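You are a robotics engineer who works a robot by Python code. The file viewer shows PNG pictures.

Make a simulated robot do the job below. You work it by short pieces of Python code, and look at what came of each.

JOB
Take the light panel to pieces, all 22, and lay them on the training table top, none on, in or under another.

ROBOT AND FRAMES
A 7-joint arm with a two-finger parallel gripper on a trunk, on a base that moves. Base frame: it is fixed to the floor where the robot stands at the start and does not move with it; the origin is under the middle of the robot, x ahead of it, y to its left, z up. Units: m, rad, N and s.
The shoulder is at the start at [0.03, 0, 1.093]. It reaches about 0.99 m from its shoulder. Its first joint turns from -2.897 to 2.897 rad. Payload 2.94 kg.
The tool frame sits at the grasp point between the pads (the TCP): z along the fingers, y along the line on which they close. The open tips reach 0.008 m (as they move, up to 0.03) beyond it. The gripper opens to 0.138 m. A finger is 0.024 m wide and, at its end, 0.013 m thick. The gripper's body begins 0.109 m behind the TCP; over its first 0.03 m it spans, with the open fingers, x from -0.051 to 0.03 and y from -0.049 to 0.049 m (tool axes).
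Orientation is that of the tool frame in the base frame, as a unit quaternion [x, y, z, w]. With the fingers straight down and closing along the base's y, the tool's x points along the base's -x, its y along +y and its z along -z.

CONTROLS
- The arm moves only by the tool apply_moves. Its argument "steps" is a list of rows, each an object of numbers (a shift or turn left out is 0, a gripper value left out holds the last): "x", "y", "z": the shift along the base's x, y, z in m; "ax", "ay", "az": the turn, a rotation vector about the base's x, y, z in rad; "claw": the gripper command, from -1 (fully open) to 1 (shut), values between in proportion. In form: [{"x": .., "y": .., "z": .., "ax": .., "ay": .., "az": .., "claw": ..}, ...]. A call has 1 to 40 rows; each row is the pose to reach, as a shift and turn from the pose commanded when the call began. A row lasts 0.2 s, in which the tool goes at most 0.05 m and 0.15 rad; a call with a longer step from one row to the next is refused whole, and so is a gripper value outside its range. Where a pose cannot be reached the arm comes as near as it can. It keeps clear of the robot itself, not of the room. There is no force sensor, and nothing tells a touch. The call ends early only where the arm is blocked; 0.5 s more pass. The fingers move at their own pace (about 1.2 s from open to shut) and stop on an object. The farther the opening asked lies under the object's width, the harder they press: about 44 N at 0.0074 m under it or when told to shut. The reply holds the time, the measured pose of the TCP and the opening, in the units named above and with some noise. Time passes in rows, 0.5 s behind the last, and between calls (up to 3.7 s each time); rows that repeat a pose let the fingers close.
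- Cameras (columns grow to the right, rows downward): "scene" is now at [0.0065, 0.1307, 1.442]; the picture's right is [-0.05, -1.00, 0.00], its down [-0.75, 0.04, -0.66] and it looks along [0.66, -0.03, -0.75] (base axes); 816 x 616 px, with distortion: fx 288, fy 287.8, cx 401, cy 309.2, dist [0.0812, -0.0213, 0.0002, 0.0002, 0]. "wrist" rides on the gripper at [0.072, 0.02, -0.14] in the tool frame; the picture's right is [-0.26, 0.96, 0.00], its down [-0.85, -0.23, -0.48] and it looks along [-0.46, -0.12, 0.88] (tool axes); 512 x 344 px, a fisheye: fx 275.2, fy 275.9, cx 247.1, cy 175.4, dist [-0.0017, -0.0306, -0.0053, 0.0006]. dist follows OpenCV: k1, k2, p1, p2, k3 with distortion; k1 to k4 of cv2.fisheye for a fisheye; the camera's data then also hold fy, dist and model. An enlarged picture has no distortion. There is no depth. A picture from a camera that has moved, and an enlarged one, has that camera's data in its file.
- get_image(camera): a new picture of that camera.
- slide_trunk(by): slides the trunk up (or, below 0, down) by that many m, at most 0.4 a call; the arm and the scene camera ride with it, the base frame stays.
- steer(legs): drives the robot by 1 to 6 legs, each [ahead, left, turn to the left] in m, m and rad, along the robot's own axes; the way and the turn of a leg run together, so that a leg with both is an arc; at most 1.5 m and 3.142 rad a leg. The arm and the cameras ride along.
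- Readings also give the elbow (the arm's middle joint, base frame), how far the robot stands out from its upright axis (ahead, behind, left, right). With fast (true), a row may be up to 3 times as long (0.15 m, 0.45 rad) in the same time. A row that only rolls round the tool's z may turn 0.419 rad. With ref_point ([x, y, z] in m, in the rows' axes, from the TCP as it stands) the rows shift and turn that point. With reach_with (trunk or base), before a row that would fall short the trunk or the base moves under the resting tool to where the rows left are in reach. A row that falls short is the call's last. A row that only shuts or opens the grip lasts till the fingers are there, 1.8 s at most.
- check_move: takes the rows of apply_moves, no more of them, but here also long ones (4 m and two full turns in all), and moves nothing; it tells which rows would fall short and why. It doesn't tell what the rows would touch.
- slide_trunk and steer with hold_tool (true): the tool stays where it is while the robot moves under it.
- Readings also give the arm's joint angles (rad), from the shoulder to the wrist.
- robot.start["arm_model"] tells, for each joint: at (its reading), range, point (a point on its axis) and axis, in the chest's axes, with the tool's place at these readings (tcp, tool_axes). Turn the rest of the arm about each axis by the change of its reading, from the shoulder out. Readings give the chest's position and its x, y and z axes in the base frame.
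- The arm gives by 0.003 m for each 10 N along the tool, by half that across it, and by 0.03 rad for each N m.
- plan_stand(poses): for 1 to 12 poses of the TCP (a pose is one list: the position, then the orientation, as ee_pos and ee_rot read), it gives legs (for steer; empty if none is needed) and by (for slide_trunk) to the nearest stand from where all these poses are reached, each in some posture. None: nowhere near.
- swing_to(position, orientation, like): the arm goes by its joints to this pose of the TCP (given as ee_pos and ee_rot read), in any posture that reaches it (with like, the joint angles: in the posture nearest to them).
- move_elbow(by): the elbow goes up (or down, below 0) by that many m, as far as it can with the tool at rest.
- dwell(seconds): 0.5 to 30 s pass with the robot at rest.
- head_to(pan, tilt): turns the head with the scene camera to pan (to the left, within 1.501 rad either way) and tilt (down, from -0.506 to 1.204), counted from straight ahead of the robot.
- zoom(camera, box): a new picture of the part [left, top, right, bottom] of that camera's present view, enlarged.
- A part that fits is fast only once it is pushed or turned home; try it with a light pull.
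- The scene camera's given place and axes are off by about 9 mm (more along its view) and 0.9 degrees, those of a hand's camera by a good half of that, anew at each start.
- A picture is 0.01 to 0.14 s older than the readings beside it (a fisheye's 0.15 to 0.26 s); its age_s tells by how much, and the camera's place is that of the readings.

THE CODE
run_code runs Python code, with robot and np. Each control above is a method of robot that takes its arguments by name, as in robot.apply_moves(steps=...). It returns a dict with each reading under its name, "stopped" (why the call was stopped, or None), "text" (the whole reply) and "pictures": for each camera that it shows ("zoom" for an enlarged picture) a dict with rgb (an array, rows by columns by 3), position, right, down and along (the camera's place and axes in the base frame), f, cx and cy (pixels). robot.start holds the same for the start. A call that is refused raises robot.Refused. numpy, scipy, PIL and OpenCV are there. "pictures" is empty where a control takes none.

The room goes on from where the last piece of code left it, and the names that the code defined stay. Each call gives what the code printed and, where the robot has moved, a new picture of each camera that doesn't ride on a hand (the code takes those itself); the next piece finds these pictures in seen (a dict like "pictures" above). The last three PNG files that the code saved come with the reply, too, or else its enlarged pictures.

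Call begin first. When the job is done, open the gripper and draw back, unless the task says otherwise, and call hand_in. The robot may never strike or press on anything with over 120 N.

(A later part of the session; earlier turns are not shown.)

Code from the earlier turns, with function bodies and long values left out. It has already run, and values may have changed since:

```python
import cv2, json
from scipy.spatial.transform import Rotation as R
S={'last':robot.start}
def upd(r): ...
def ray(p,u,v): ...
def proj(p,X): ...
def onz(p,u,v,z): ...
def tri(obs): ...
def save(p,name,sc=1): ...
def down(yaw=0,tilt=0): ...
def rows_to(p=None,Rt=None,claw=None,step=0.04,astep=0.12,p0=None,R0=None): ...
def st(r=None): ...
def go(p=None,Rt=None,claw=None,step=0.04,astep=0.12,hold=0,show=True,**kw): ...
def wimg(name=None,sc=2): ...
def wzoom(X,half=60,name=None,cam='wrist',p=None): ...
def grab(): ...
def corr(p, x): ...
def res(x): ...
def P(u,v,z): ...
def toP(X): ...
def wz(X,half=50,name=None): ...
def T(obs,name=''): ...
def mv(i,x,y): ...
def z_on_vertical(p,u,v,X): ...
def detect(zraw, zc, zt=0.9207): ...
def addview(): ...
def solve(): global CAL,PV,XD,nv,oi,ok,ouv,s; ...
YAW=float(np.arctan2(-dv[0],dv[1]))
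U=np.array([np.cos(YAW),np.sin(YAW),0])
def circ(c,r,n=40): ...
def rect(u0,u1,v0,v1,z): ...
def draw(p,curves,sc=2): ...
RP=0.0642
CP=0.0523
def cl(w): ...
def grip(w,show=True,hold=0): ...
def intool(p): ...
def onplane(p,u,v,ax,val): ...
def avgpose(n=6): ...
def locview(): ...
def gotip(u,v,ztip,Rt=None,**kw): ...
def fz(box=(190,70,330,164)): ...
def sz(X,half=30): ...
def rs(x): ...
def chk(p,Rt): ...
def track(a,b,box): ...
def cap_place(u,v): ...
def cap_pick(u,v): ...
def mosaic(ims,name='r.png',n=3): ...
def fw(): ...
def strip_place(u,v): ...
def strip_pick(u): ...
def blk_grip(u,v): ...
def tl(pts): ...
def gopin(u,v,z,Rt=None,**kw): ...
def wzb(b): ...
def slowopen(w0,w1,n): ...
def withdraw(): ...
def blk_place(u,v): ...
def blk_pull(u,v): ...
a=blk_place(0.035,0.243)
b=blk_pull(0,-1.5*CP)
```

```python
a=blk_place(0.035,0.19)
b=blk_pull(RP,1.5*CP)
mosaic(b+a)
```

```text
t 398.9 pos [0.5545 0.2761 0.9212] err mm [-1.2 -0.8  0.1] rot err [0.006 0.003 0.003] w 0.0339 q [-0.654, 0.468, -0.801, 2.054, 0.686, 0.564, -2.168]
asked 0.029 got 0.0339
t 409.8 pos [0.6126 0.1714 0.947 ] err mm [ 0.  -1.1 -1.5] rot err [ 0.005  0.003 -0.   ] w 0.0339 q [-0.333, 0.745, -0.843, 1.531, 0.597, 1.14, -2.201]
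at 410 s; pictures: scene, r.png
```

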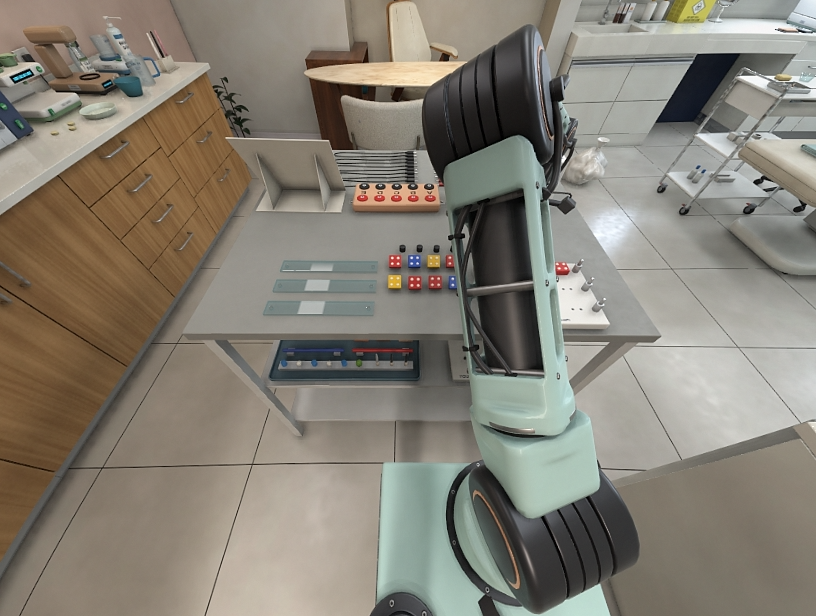

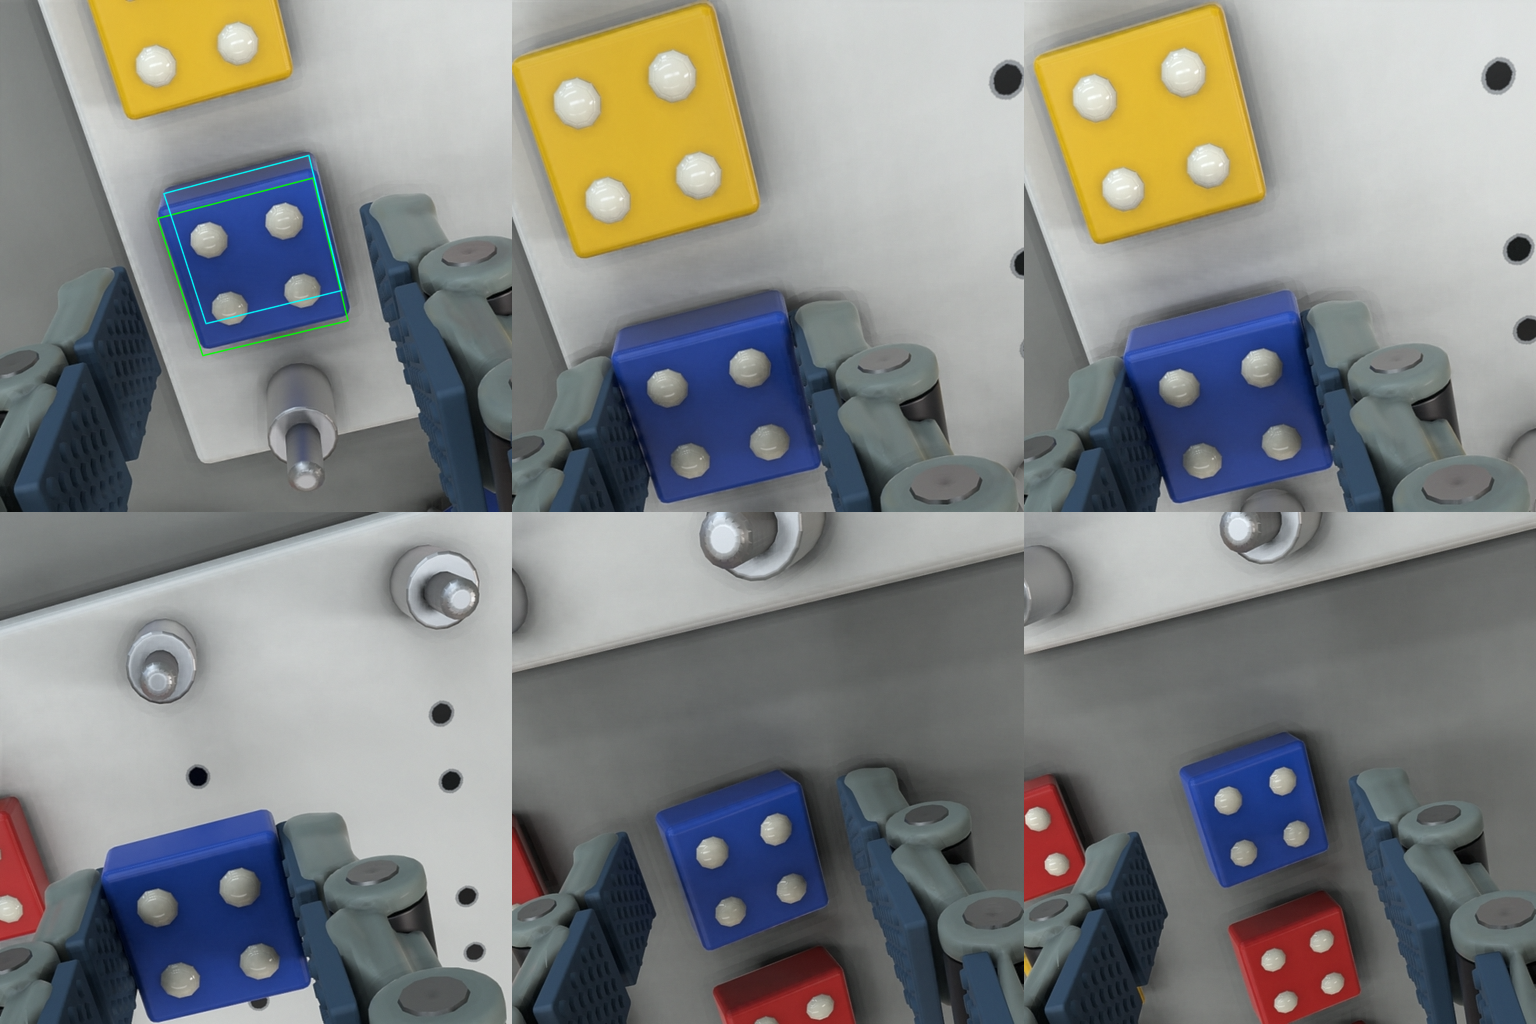

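```python
a=blk_place(-0.042,0.349)
b=blk_pull(RP,0.5*CP)
mosaic(b+a)
```

```text
t 416.7 pos [0.4571 0.421  0.9225] err mm [ 0.6 -2.1  1.4] rot err [ 0.007  0.006 -0.002] w 0.0339 q [-1.216, 0.389, -0.911, 2.196, 0.464, 0.478, -1.571]
asked 0.029 got 0.034
t 428.6 pos [0.6192 0.1202 0.9482] err mm [-0.9 -0.5 -0.3] rot err [-0.     0.003  0.003] w 0.034 q [-0.232, 0.785, -0.857, 1.473, 0.62, 1.169, -2.293]
at 429 s; pictures: scene, r.png
```

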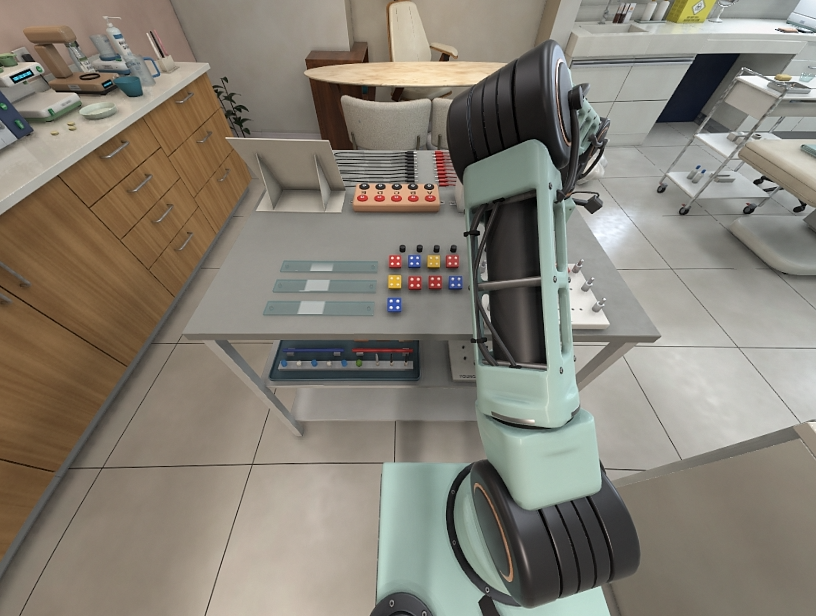

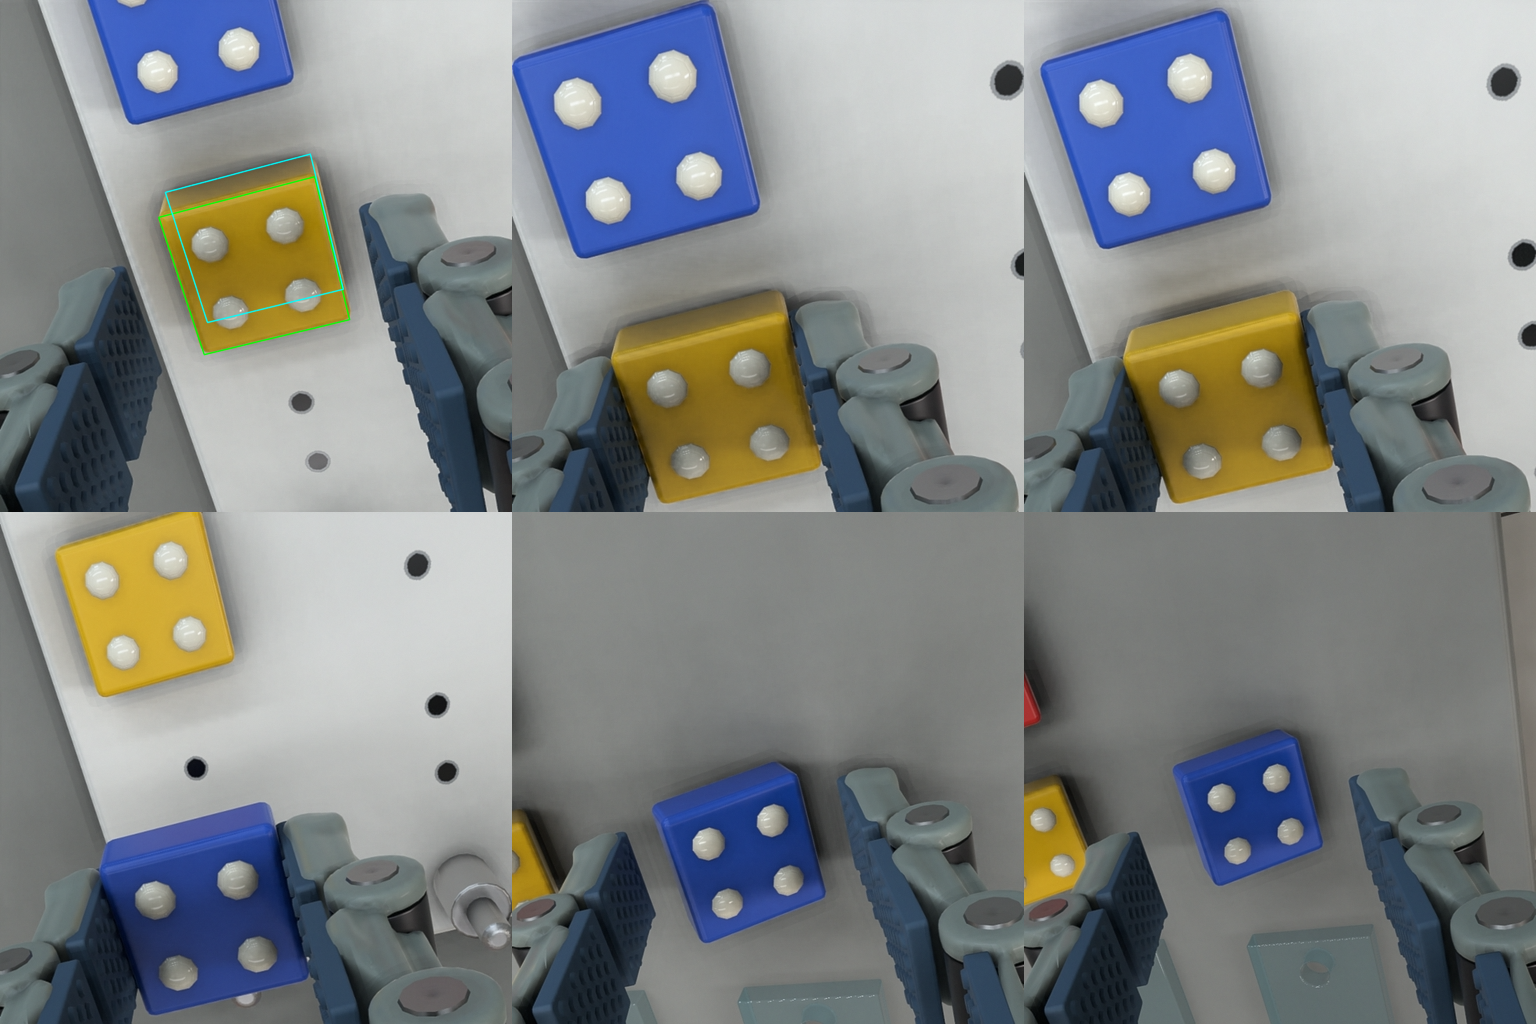

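```python
a=blk_place(-0.042,0.296)
b=blk_pull(RP,-0.5*CP)
mosaic(b+a)
```

```text
t 435.3 pos [0.4642 0.3702 0.9218] err mm [ 0.  -0.5  0.7] rot err [0.    0.003 0.003] w 0.034 q [-1.115, 0.339, -0.922, 2.257, 0.476, 0.443, -1.717]
asked 0.029 got 0.0341
t 447.3 pos [0.6279 0.0677 0.948 ] err mm [ 0.2 -1.2 -0.5] rot err [0.007 0.002 0.003] w 0.0341 q [-0.096, 0.82, -0.82, 1.384, 0.616, 1.203, -2.354]
at 447 s; pictures: scene, r.png
```

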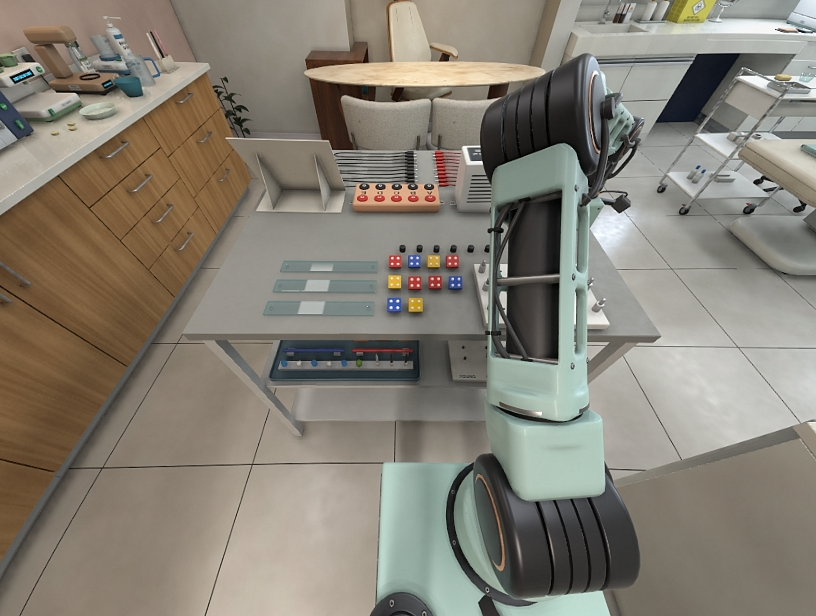

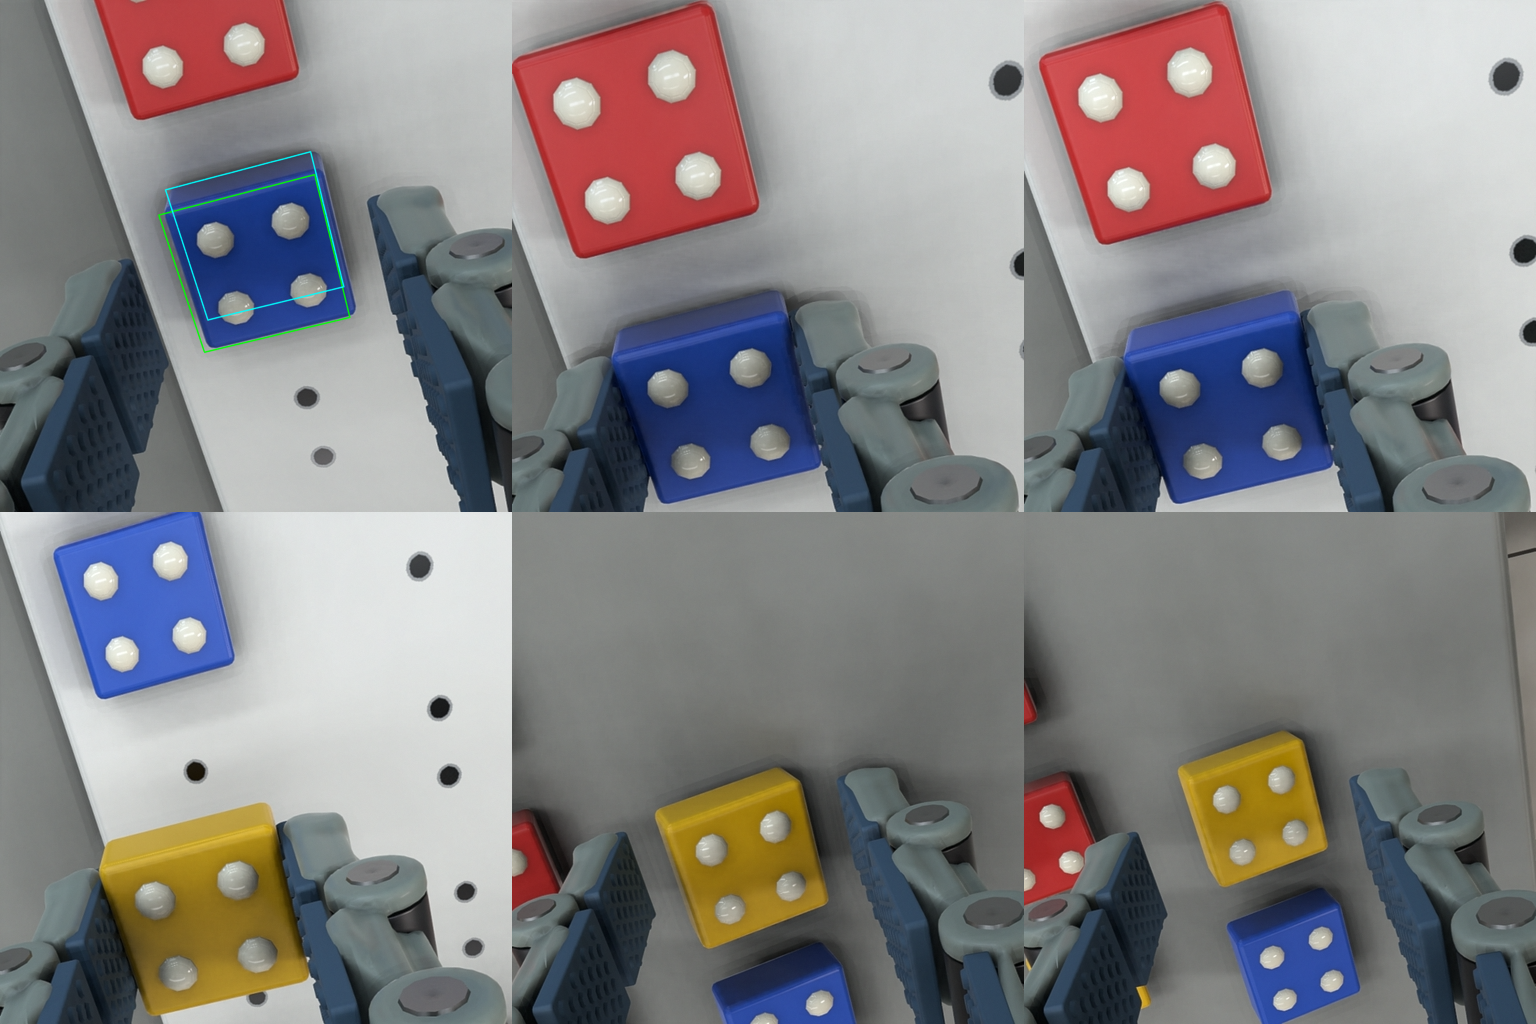

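```python
a=blk_place(-0.042,0.243)
b=blk_pull(RP,-1.5*CP)
mosaic(b+a)
```

```text
t 454.4 pos [0.4708 0.3173 0.9203] err mm [-1.  -0.9 -0.8] rot err [0.    0.002 0.004] w 0.0341 q [-0.946, 0.288, -0.883, 2.297, 0.483, 0.419, -1.876]
asked 0.029 got 0.0341
t 467.8 pos [0.6346 0.0171 0.9479] err mm [-0.6 -0.1 -0.6] rot err [ 0.001  0.004 -0.002] w 0.0341 q [0.166, 0.792, -0.531, 1.274, 0.4, 1.182, -2.285]
at 468 s; pictures: scene, r.png
```

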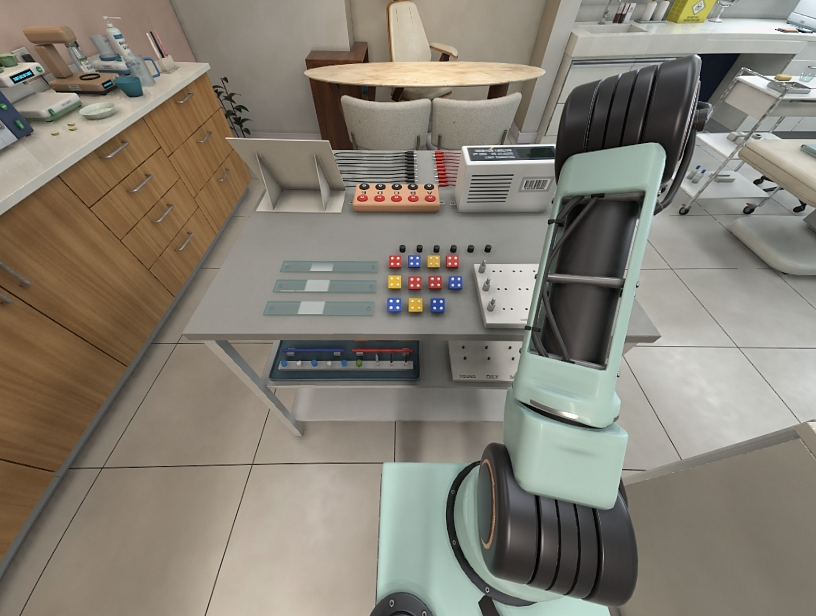

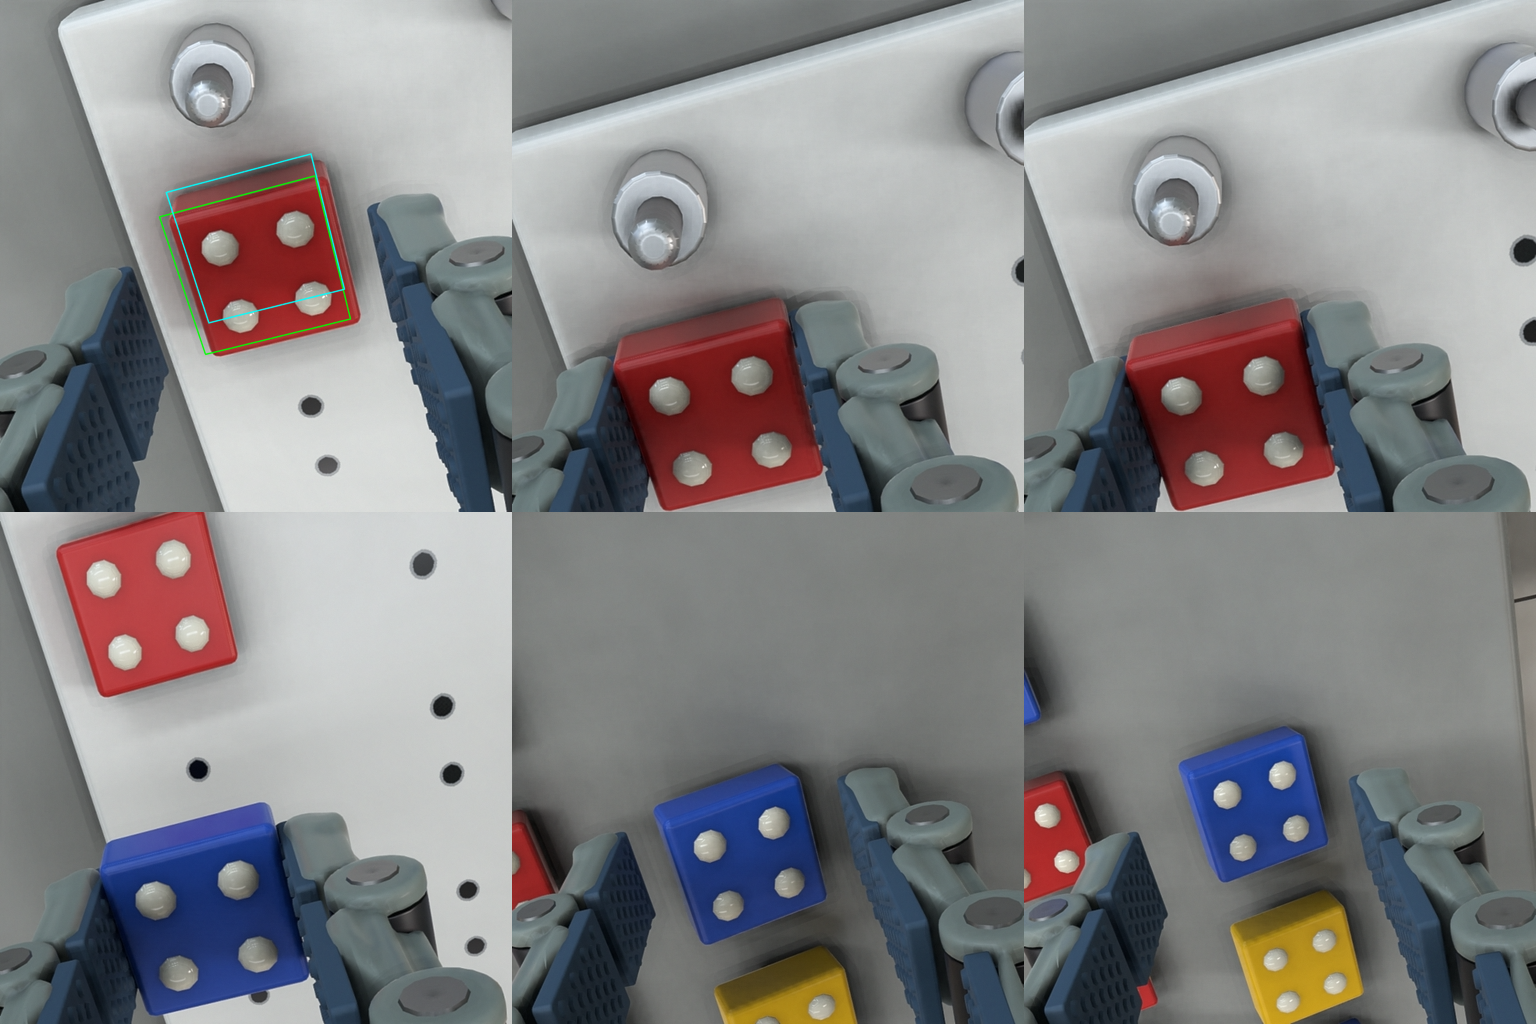

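```python
a=blk_place(-0.042,0.19)
go(P(0.02,0.24,1.12),down(YAW),claw=-1,hold=3)
w=wimg('w.png')
z=wz(P(0.04,0.25,0.89),130); save(z,'z.png',2)
mosaic(a)
```

```text
t 474.9 pos [0.4794 0.2654 0.9214] err mm [-0.1 -0.4  0.3] rot err [0.002 0.001 0.   ] w 0.0341 q [-0.421, 0.208, -0.466, 2.306, 0.265, 0.386, -1.824]
t 482.5 pos [0.5453 0.3249 1.1201] err mm [-0.3 -1.   0.1] rot err [-0.002 -0.002 -0.   ] w 0.138 q [-0.548, 0.349, -0.604, 1.463, 0.195, 1.389, -0.058]
at 483 s; pictures: scene, w.png, z.png, r.png
```

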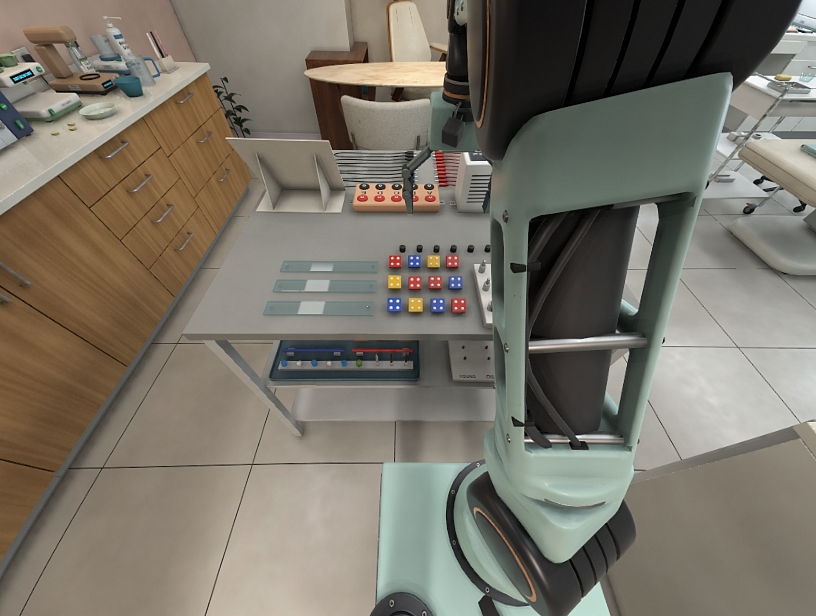

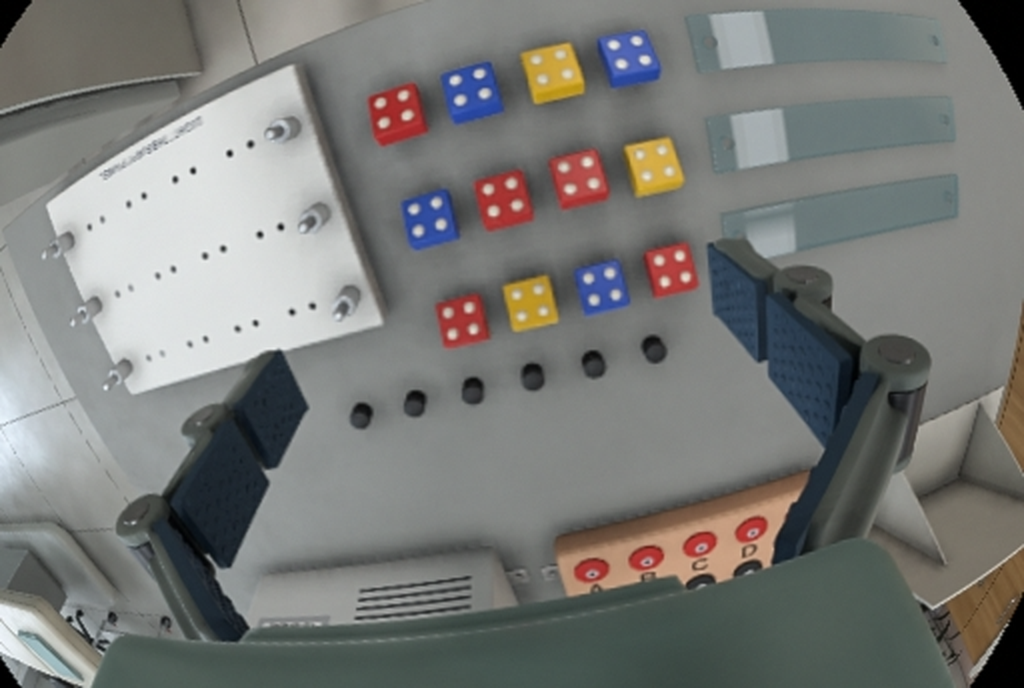

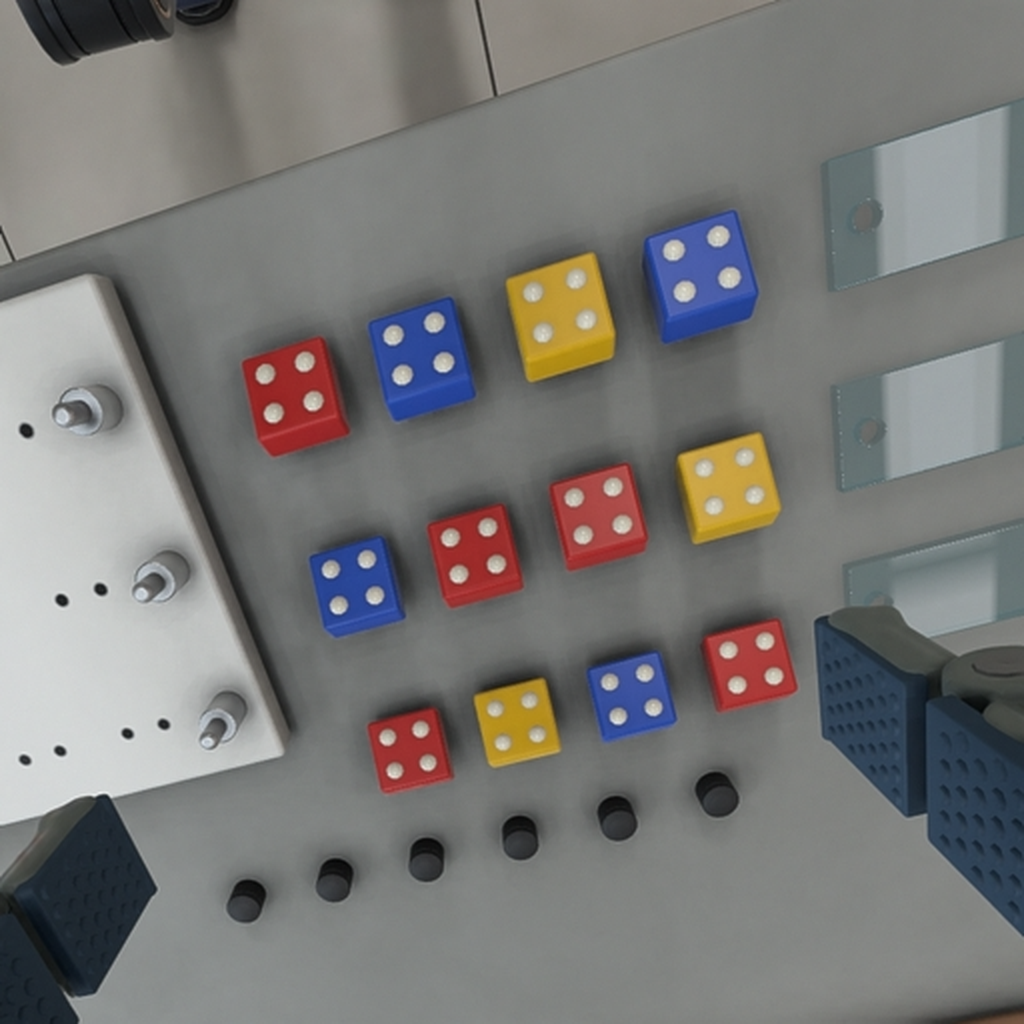

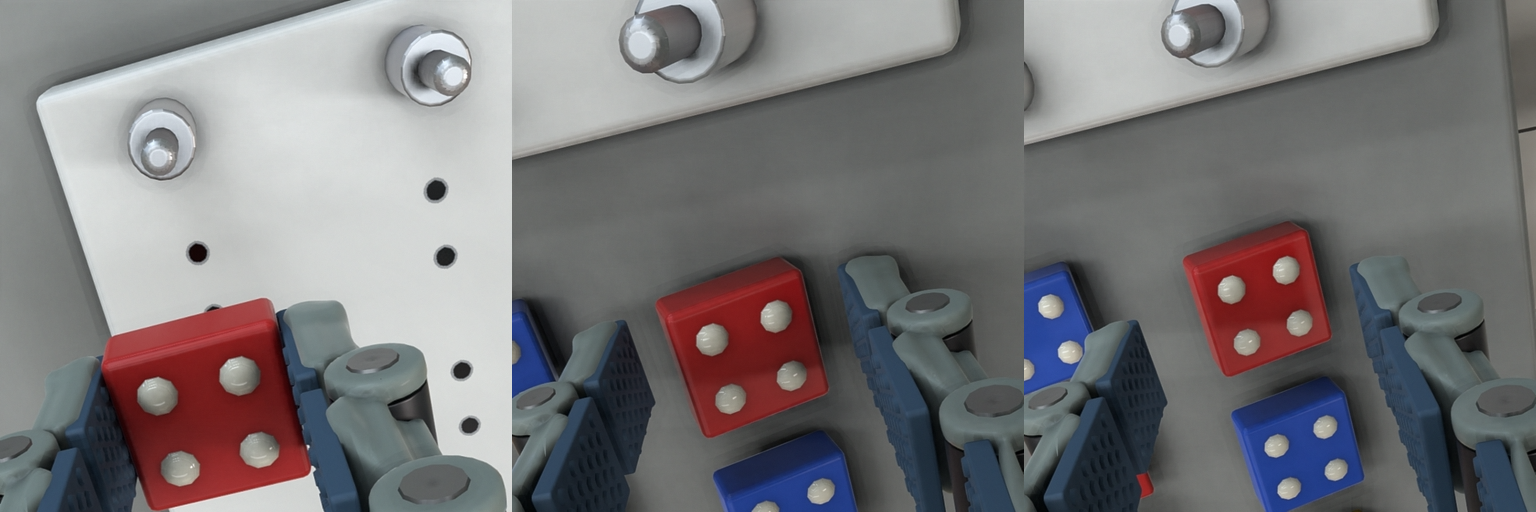

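```python
def safe_go(p,Rt,**kw):
    rows,_,_=rows_to(p,Rt); t=robot.check_move(steps=rows)['text']
    if 'every row' not in t: print(t); return False
    go(p,Rt,**kw); return True
ims=[]
if safe_go(P(0.0,-0.12,1.06),R.from_rotvec(U*0.3)*down(YAW+1.57),hold=3): ims.append(wz(P(0,-0.11,0.89),130))
safe_go(P(0.06,0.0,1.06),down(YAW))
safe_go(P(0.10,0.0,1.05),down(YAW-1.5))
if safe_go(P(0.13,0.0,1.03),down(YAW-2.7),hold=3): ims.append(wz(P(0.07,0,0.89),150))
mosaic(ims,n=2)
```

```text
t 486.0 pos [ 0.5774 -0.035   1.0602] err mm [-0.3 -1.8  0.2] rot err [ 0.004 -0.003  0.002] w 0.138 q [0.501, 0.74, -0.405, 1.025, 0.473, 1.651, -2.424]
t 489.3 pos [0.619  0.0936 1.0609] err mm [-0.7 -0.6  0.9] rot err [-0.008  0.003 -0.   ] w 0.138 q [-0.112, 0.648, -0.771, 1.274, 0.436, 1.389, -0.63]
t 492.3 pos [0.6592 0.0996 1.0496] err mm [-0.1 -0.4 -0.4] rot err [ 0.003  0.003 -0.   ] w 0.138 q [-0.155, 0.864, -1.023, 1.094, 0.709, 1.518, 0.796]
t 494.9 pos [0.6878 0.1041 1.0308] err mm [-1.2 -0.2  0.8] rot err [ 0.     0.    -0.004] w 0.138 q [-0.14, 1.026, -1.182, 0.948, 0.913, 1.613, 1.995]
at 495 s; pictures: scene, r.png
```

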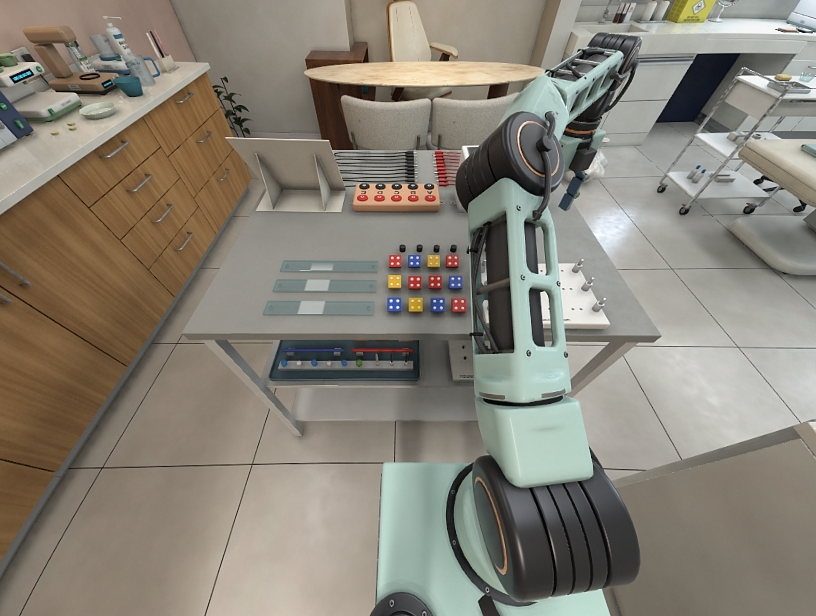

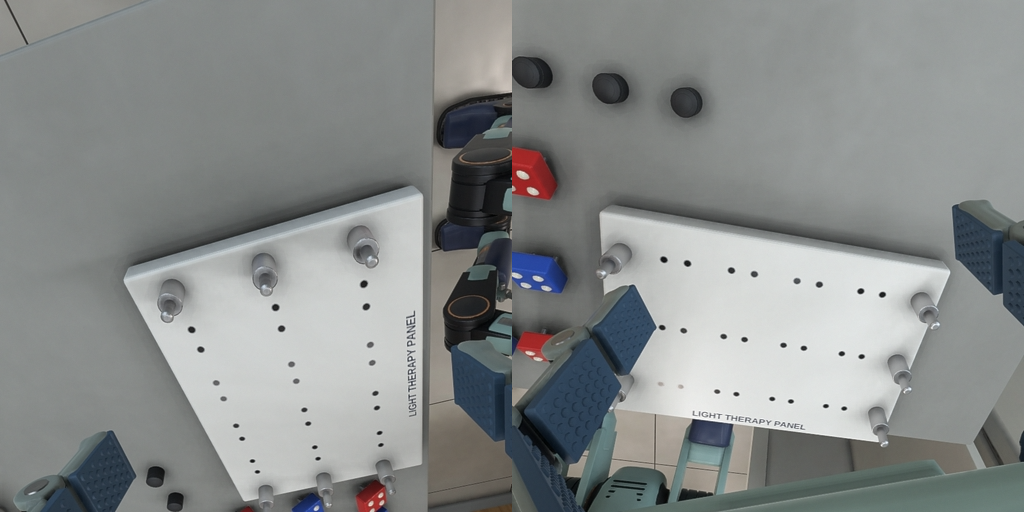

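```python
safe_go(P(0.05,0.0,1.10),down(YAW-1.3))
safe_go(P(-0.16,-0.08,1.14),down(YAW),claw=-1,hold=2)
print(S['last']['elbow'])
z1=robot.zoom(camera='scene',box=[250,130,630,345])['pictures']['zoom']
upd(robot.dwell(seconds=5))
z2=robot.zoom(camera='scene',box=[250,130,630,345])['pictures']['zoom']
z3=robot.zoom(camera='scene',box=[365,230,505,335])['pictures']['zoom']
d=np.abs(cv2.GaussianBlur(z1['rgb'].astype(float)-z2['rgb'].astype(float),(0,0),2)).max(2); print('max change',d.max())
save(z2,'s.png'); save(z3,'s2.png'); w=wimg('w.png'); print(S['last']['gripper_width'])
```

```text
t 498.0 pos [0.6108 0.092  1.0989] err mm [ 1.  -0.8 -1.1] rot err [-0.006 -0.001  0.002] w 0.138 q [-0.234, 0.698, -1.063, 1.236, 0.593, 1.525, 0.565]
t 500.7 pos [ 0.4129 -0.0176  1.1414] err mm [-0.7 -0.9  1.4] rot err [ 0.004  0.    -0.   ] w 0.138 q [-0.175, 0.133, -0.997, 1.695, 0.117, 1.375, -0.836]
[0.1395, 0.2042, 1.4466]
max change 64.93674182188698
0.138
at 506 s; pictures: scene, s.png, s2.png, w.png
```

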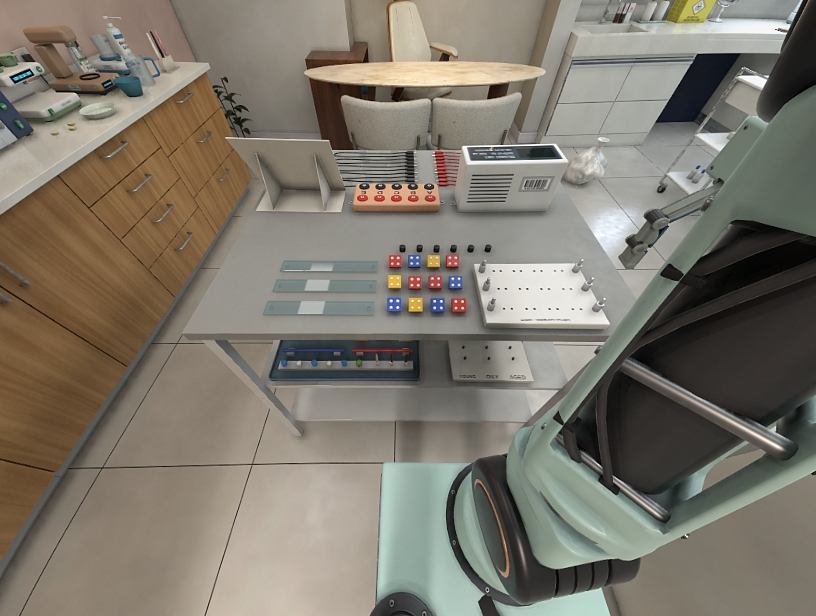

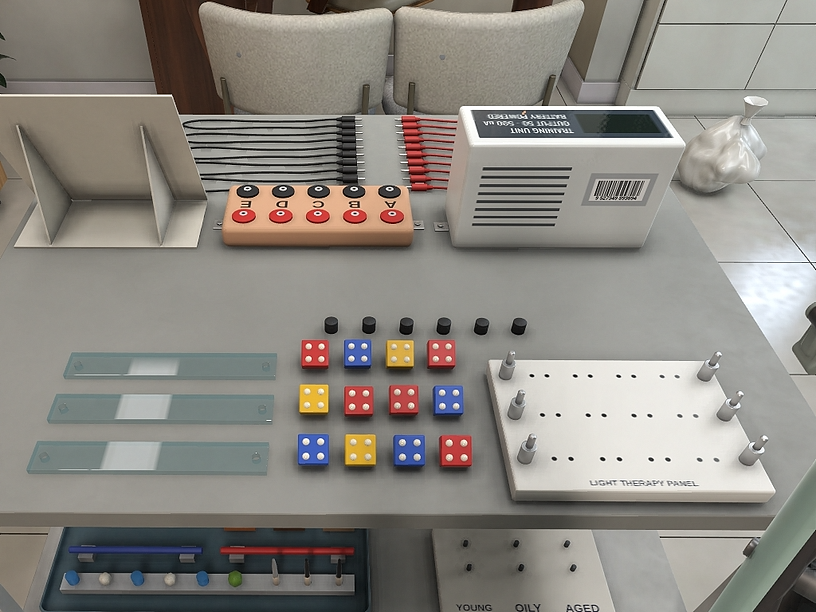

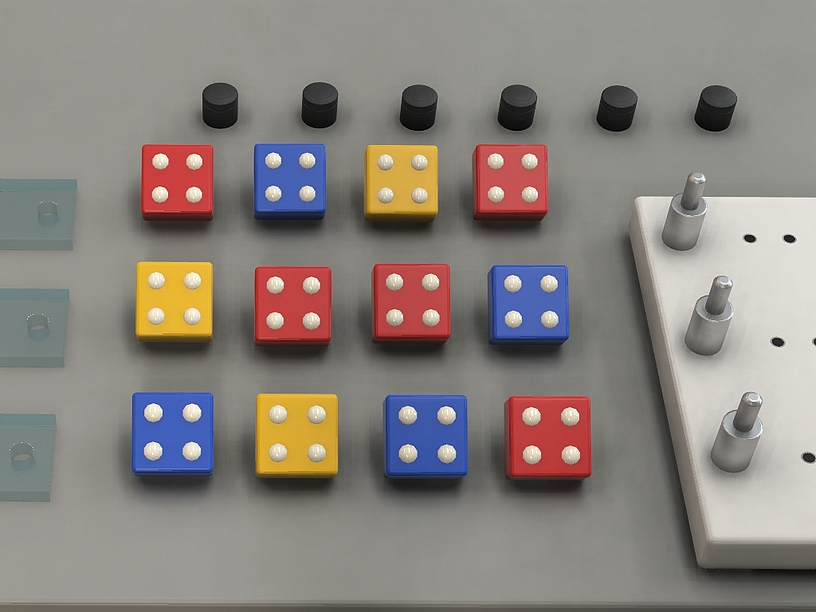

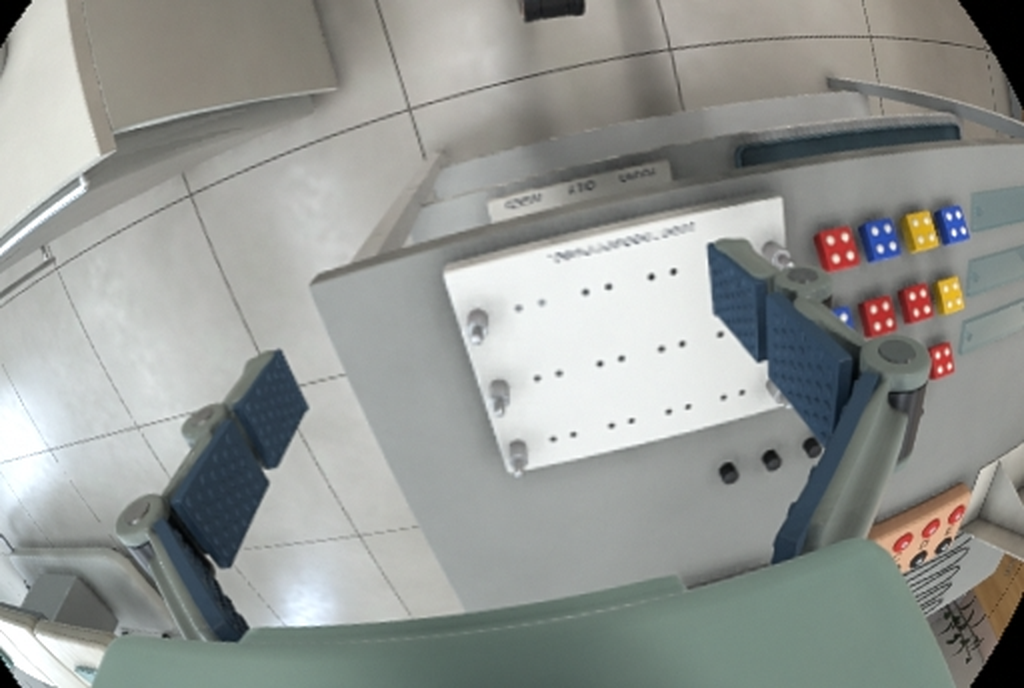

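```python
n,lab,stt,cen=cv2.connectedComponentsWithStats((d>20).astype(np.uint8)); print(stt[1:])
print('max change over the pieces',d[310:505,20:780].max())
save(np.hstack([z1['rgb'],np.dstack([np.clip(d*5,0,255).astype(np.uint8)]*3)]),'s.png')
```

```text
[[400 138   4   3   7]
 [416 182   7   3  16]
 [808 471   5   6  13]
 [795 483   9  12  14]
 [768 518   7  10  22]
 [752 530  64  82 550]
 [764 533   4   4  13]
 [742 539  11  16  83]
 [753 553   2   3   4]
 [800 573   4   4  11]]
max change over the pieces 6.145791191277063
at 506 s; pictures: s.png
```

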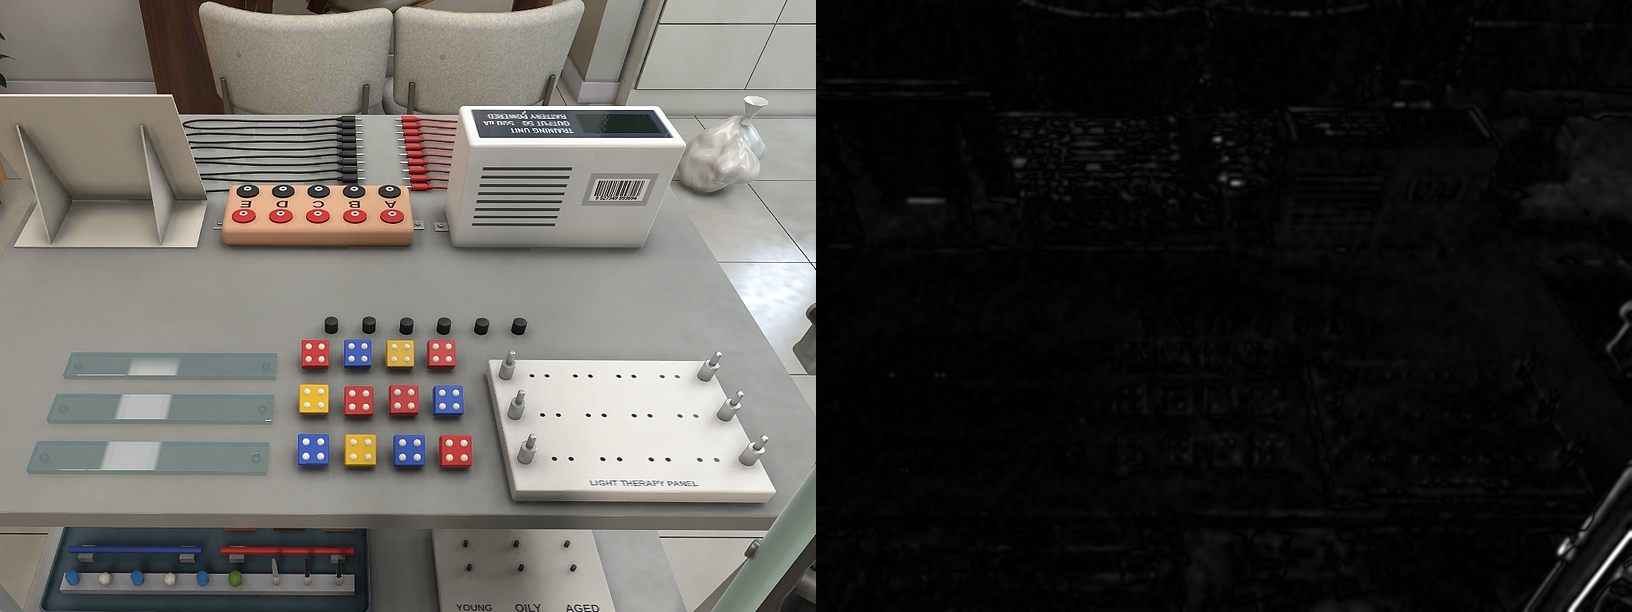

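Request:
hand_in()

```text
Handed in.
```

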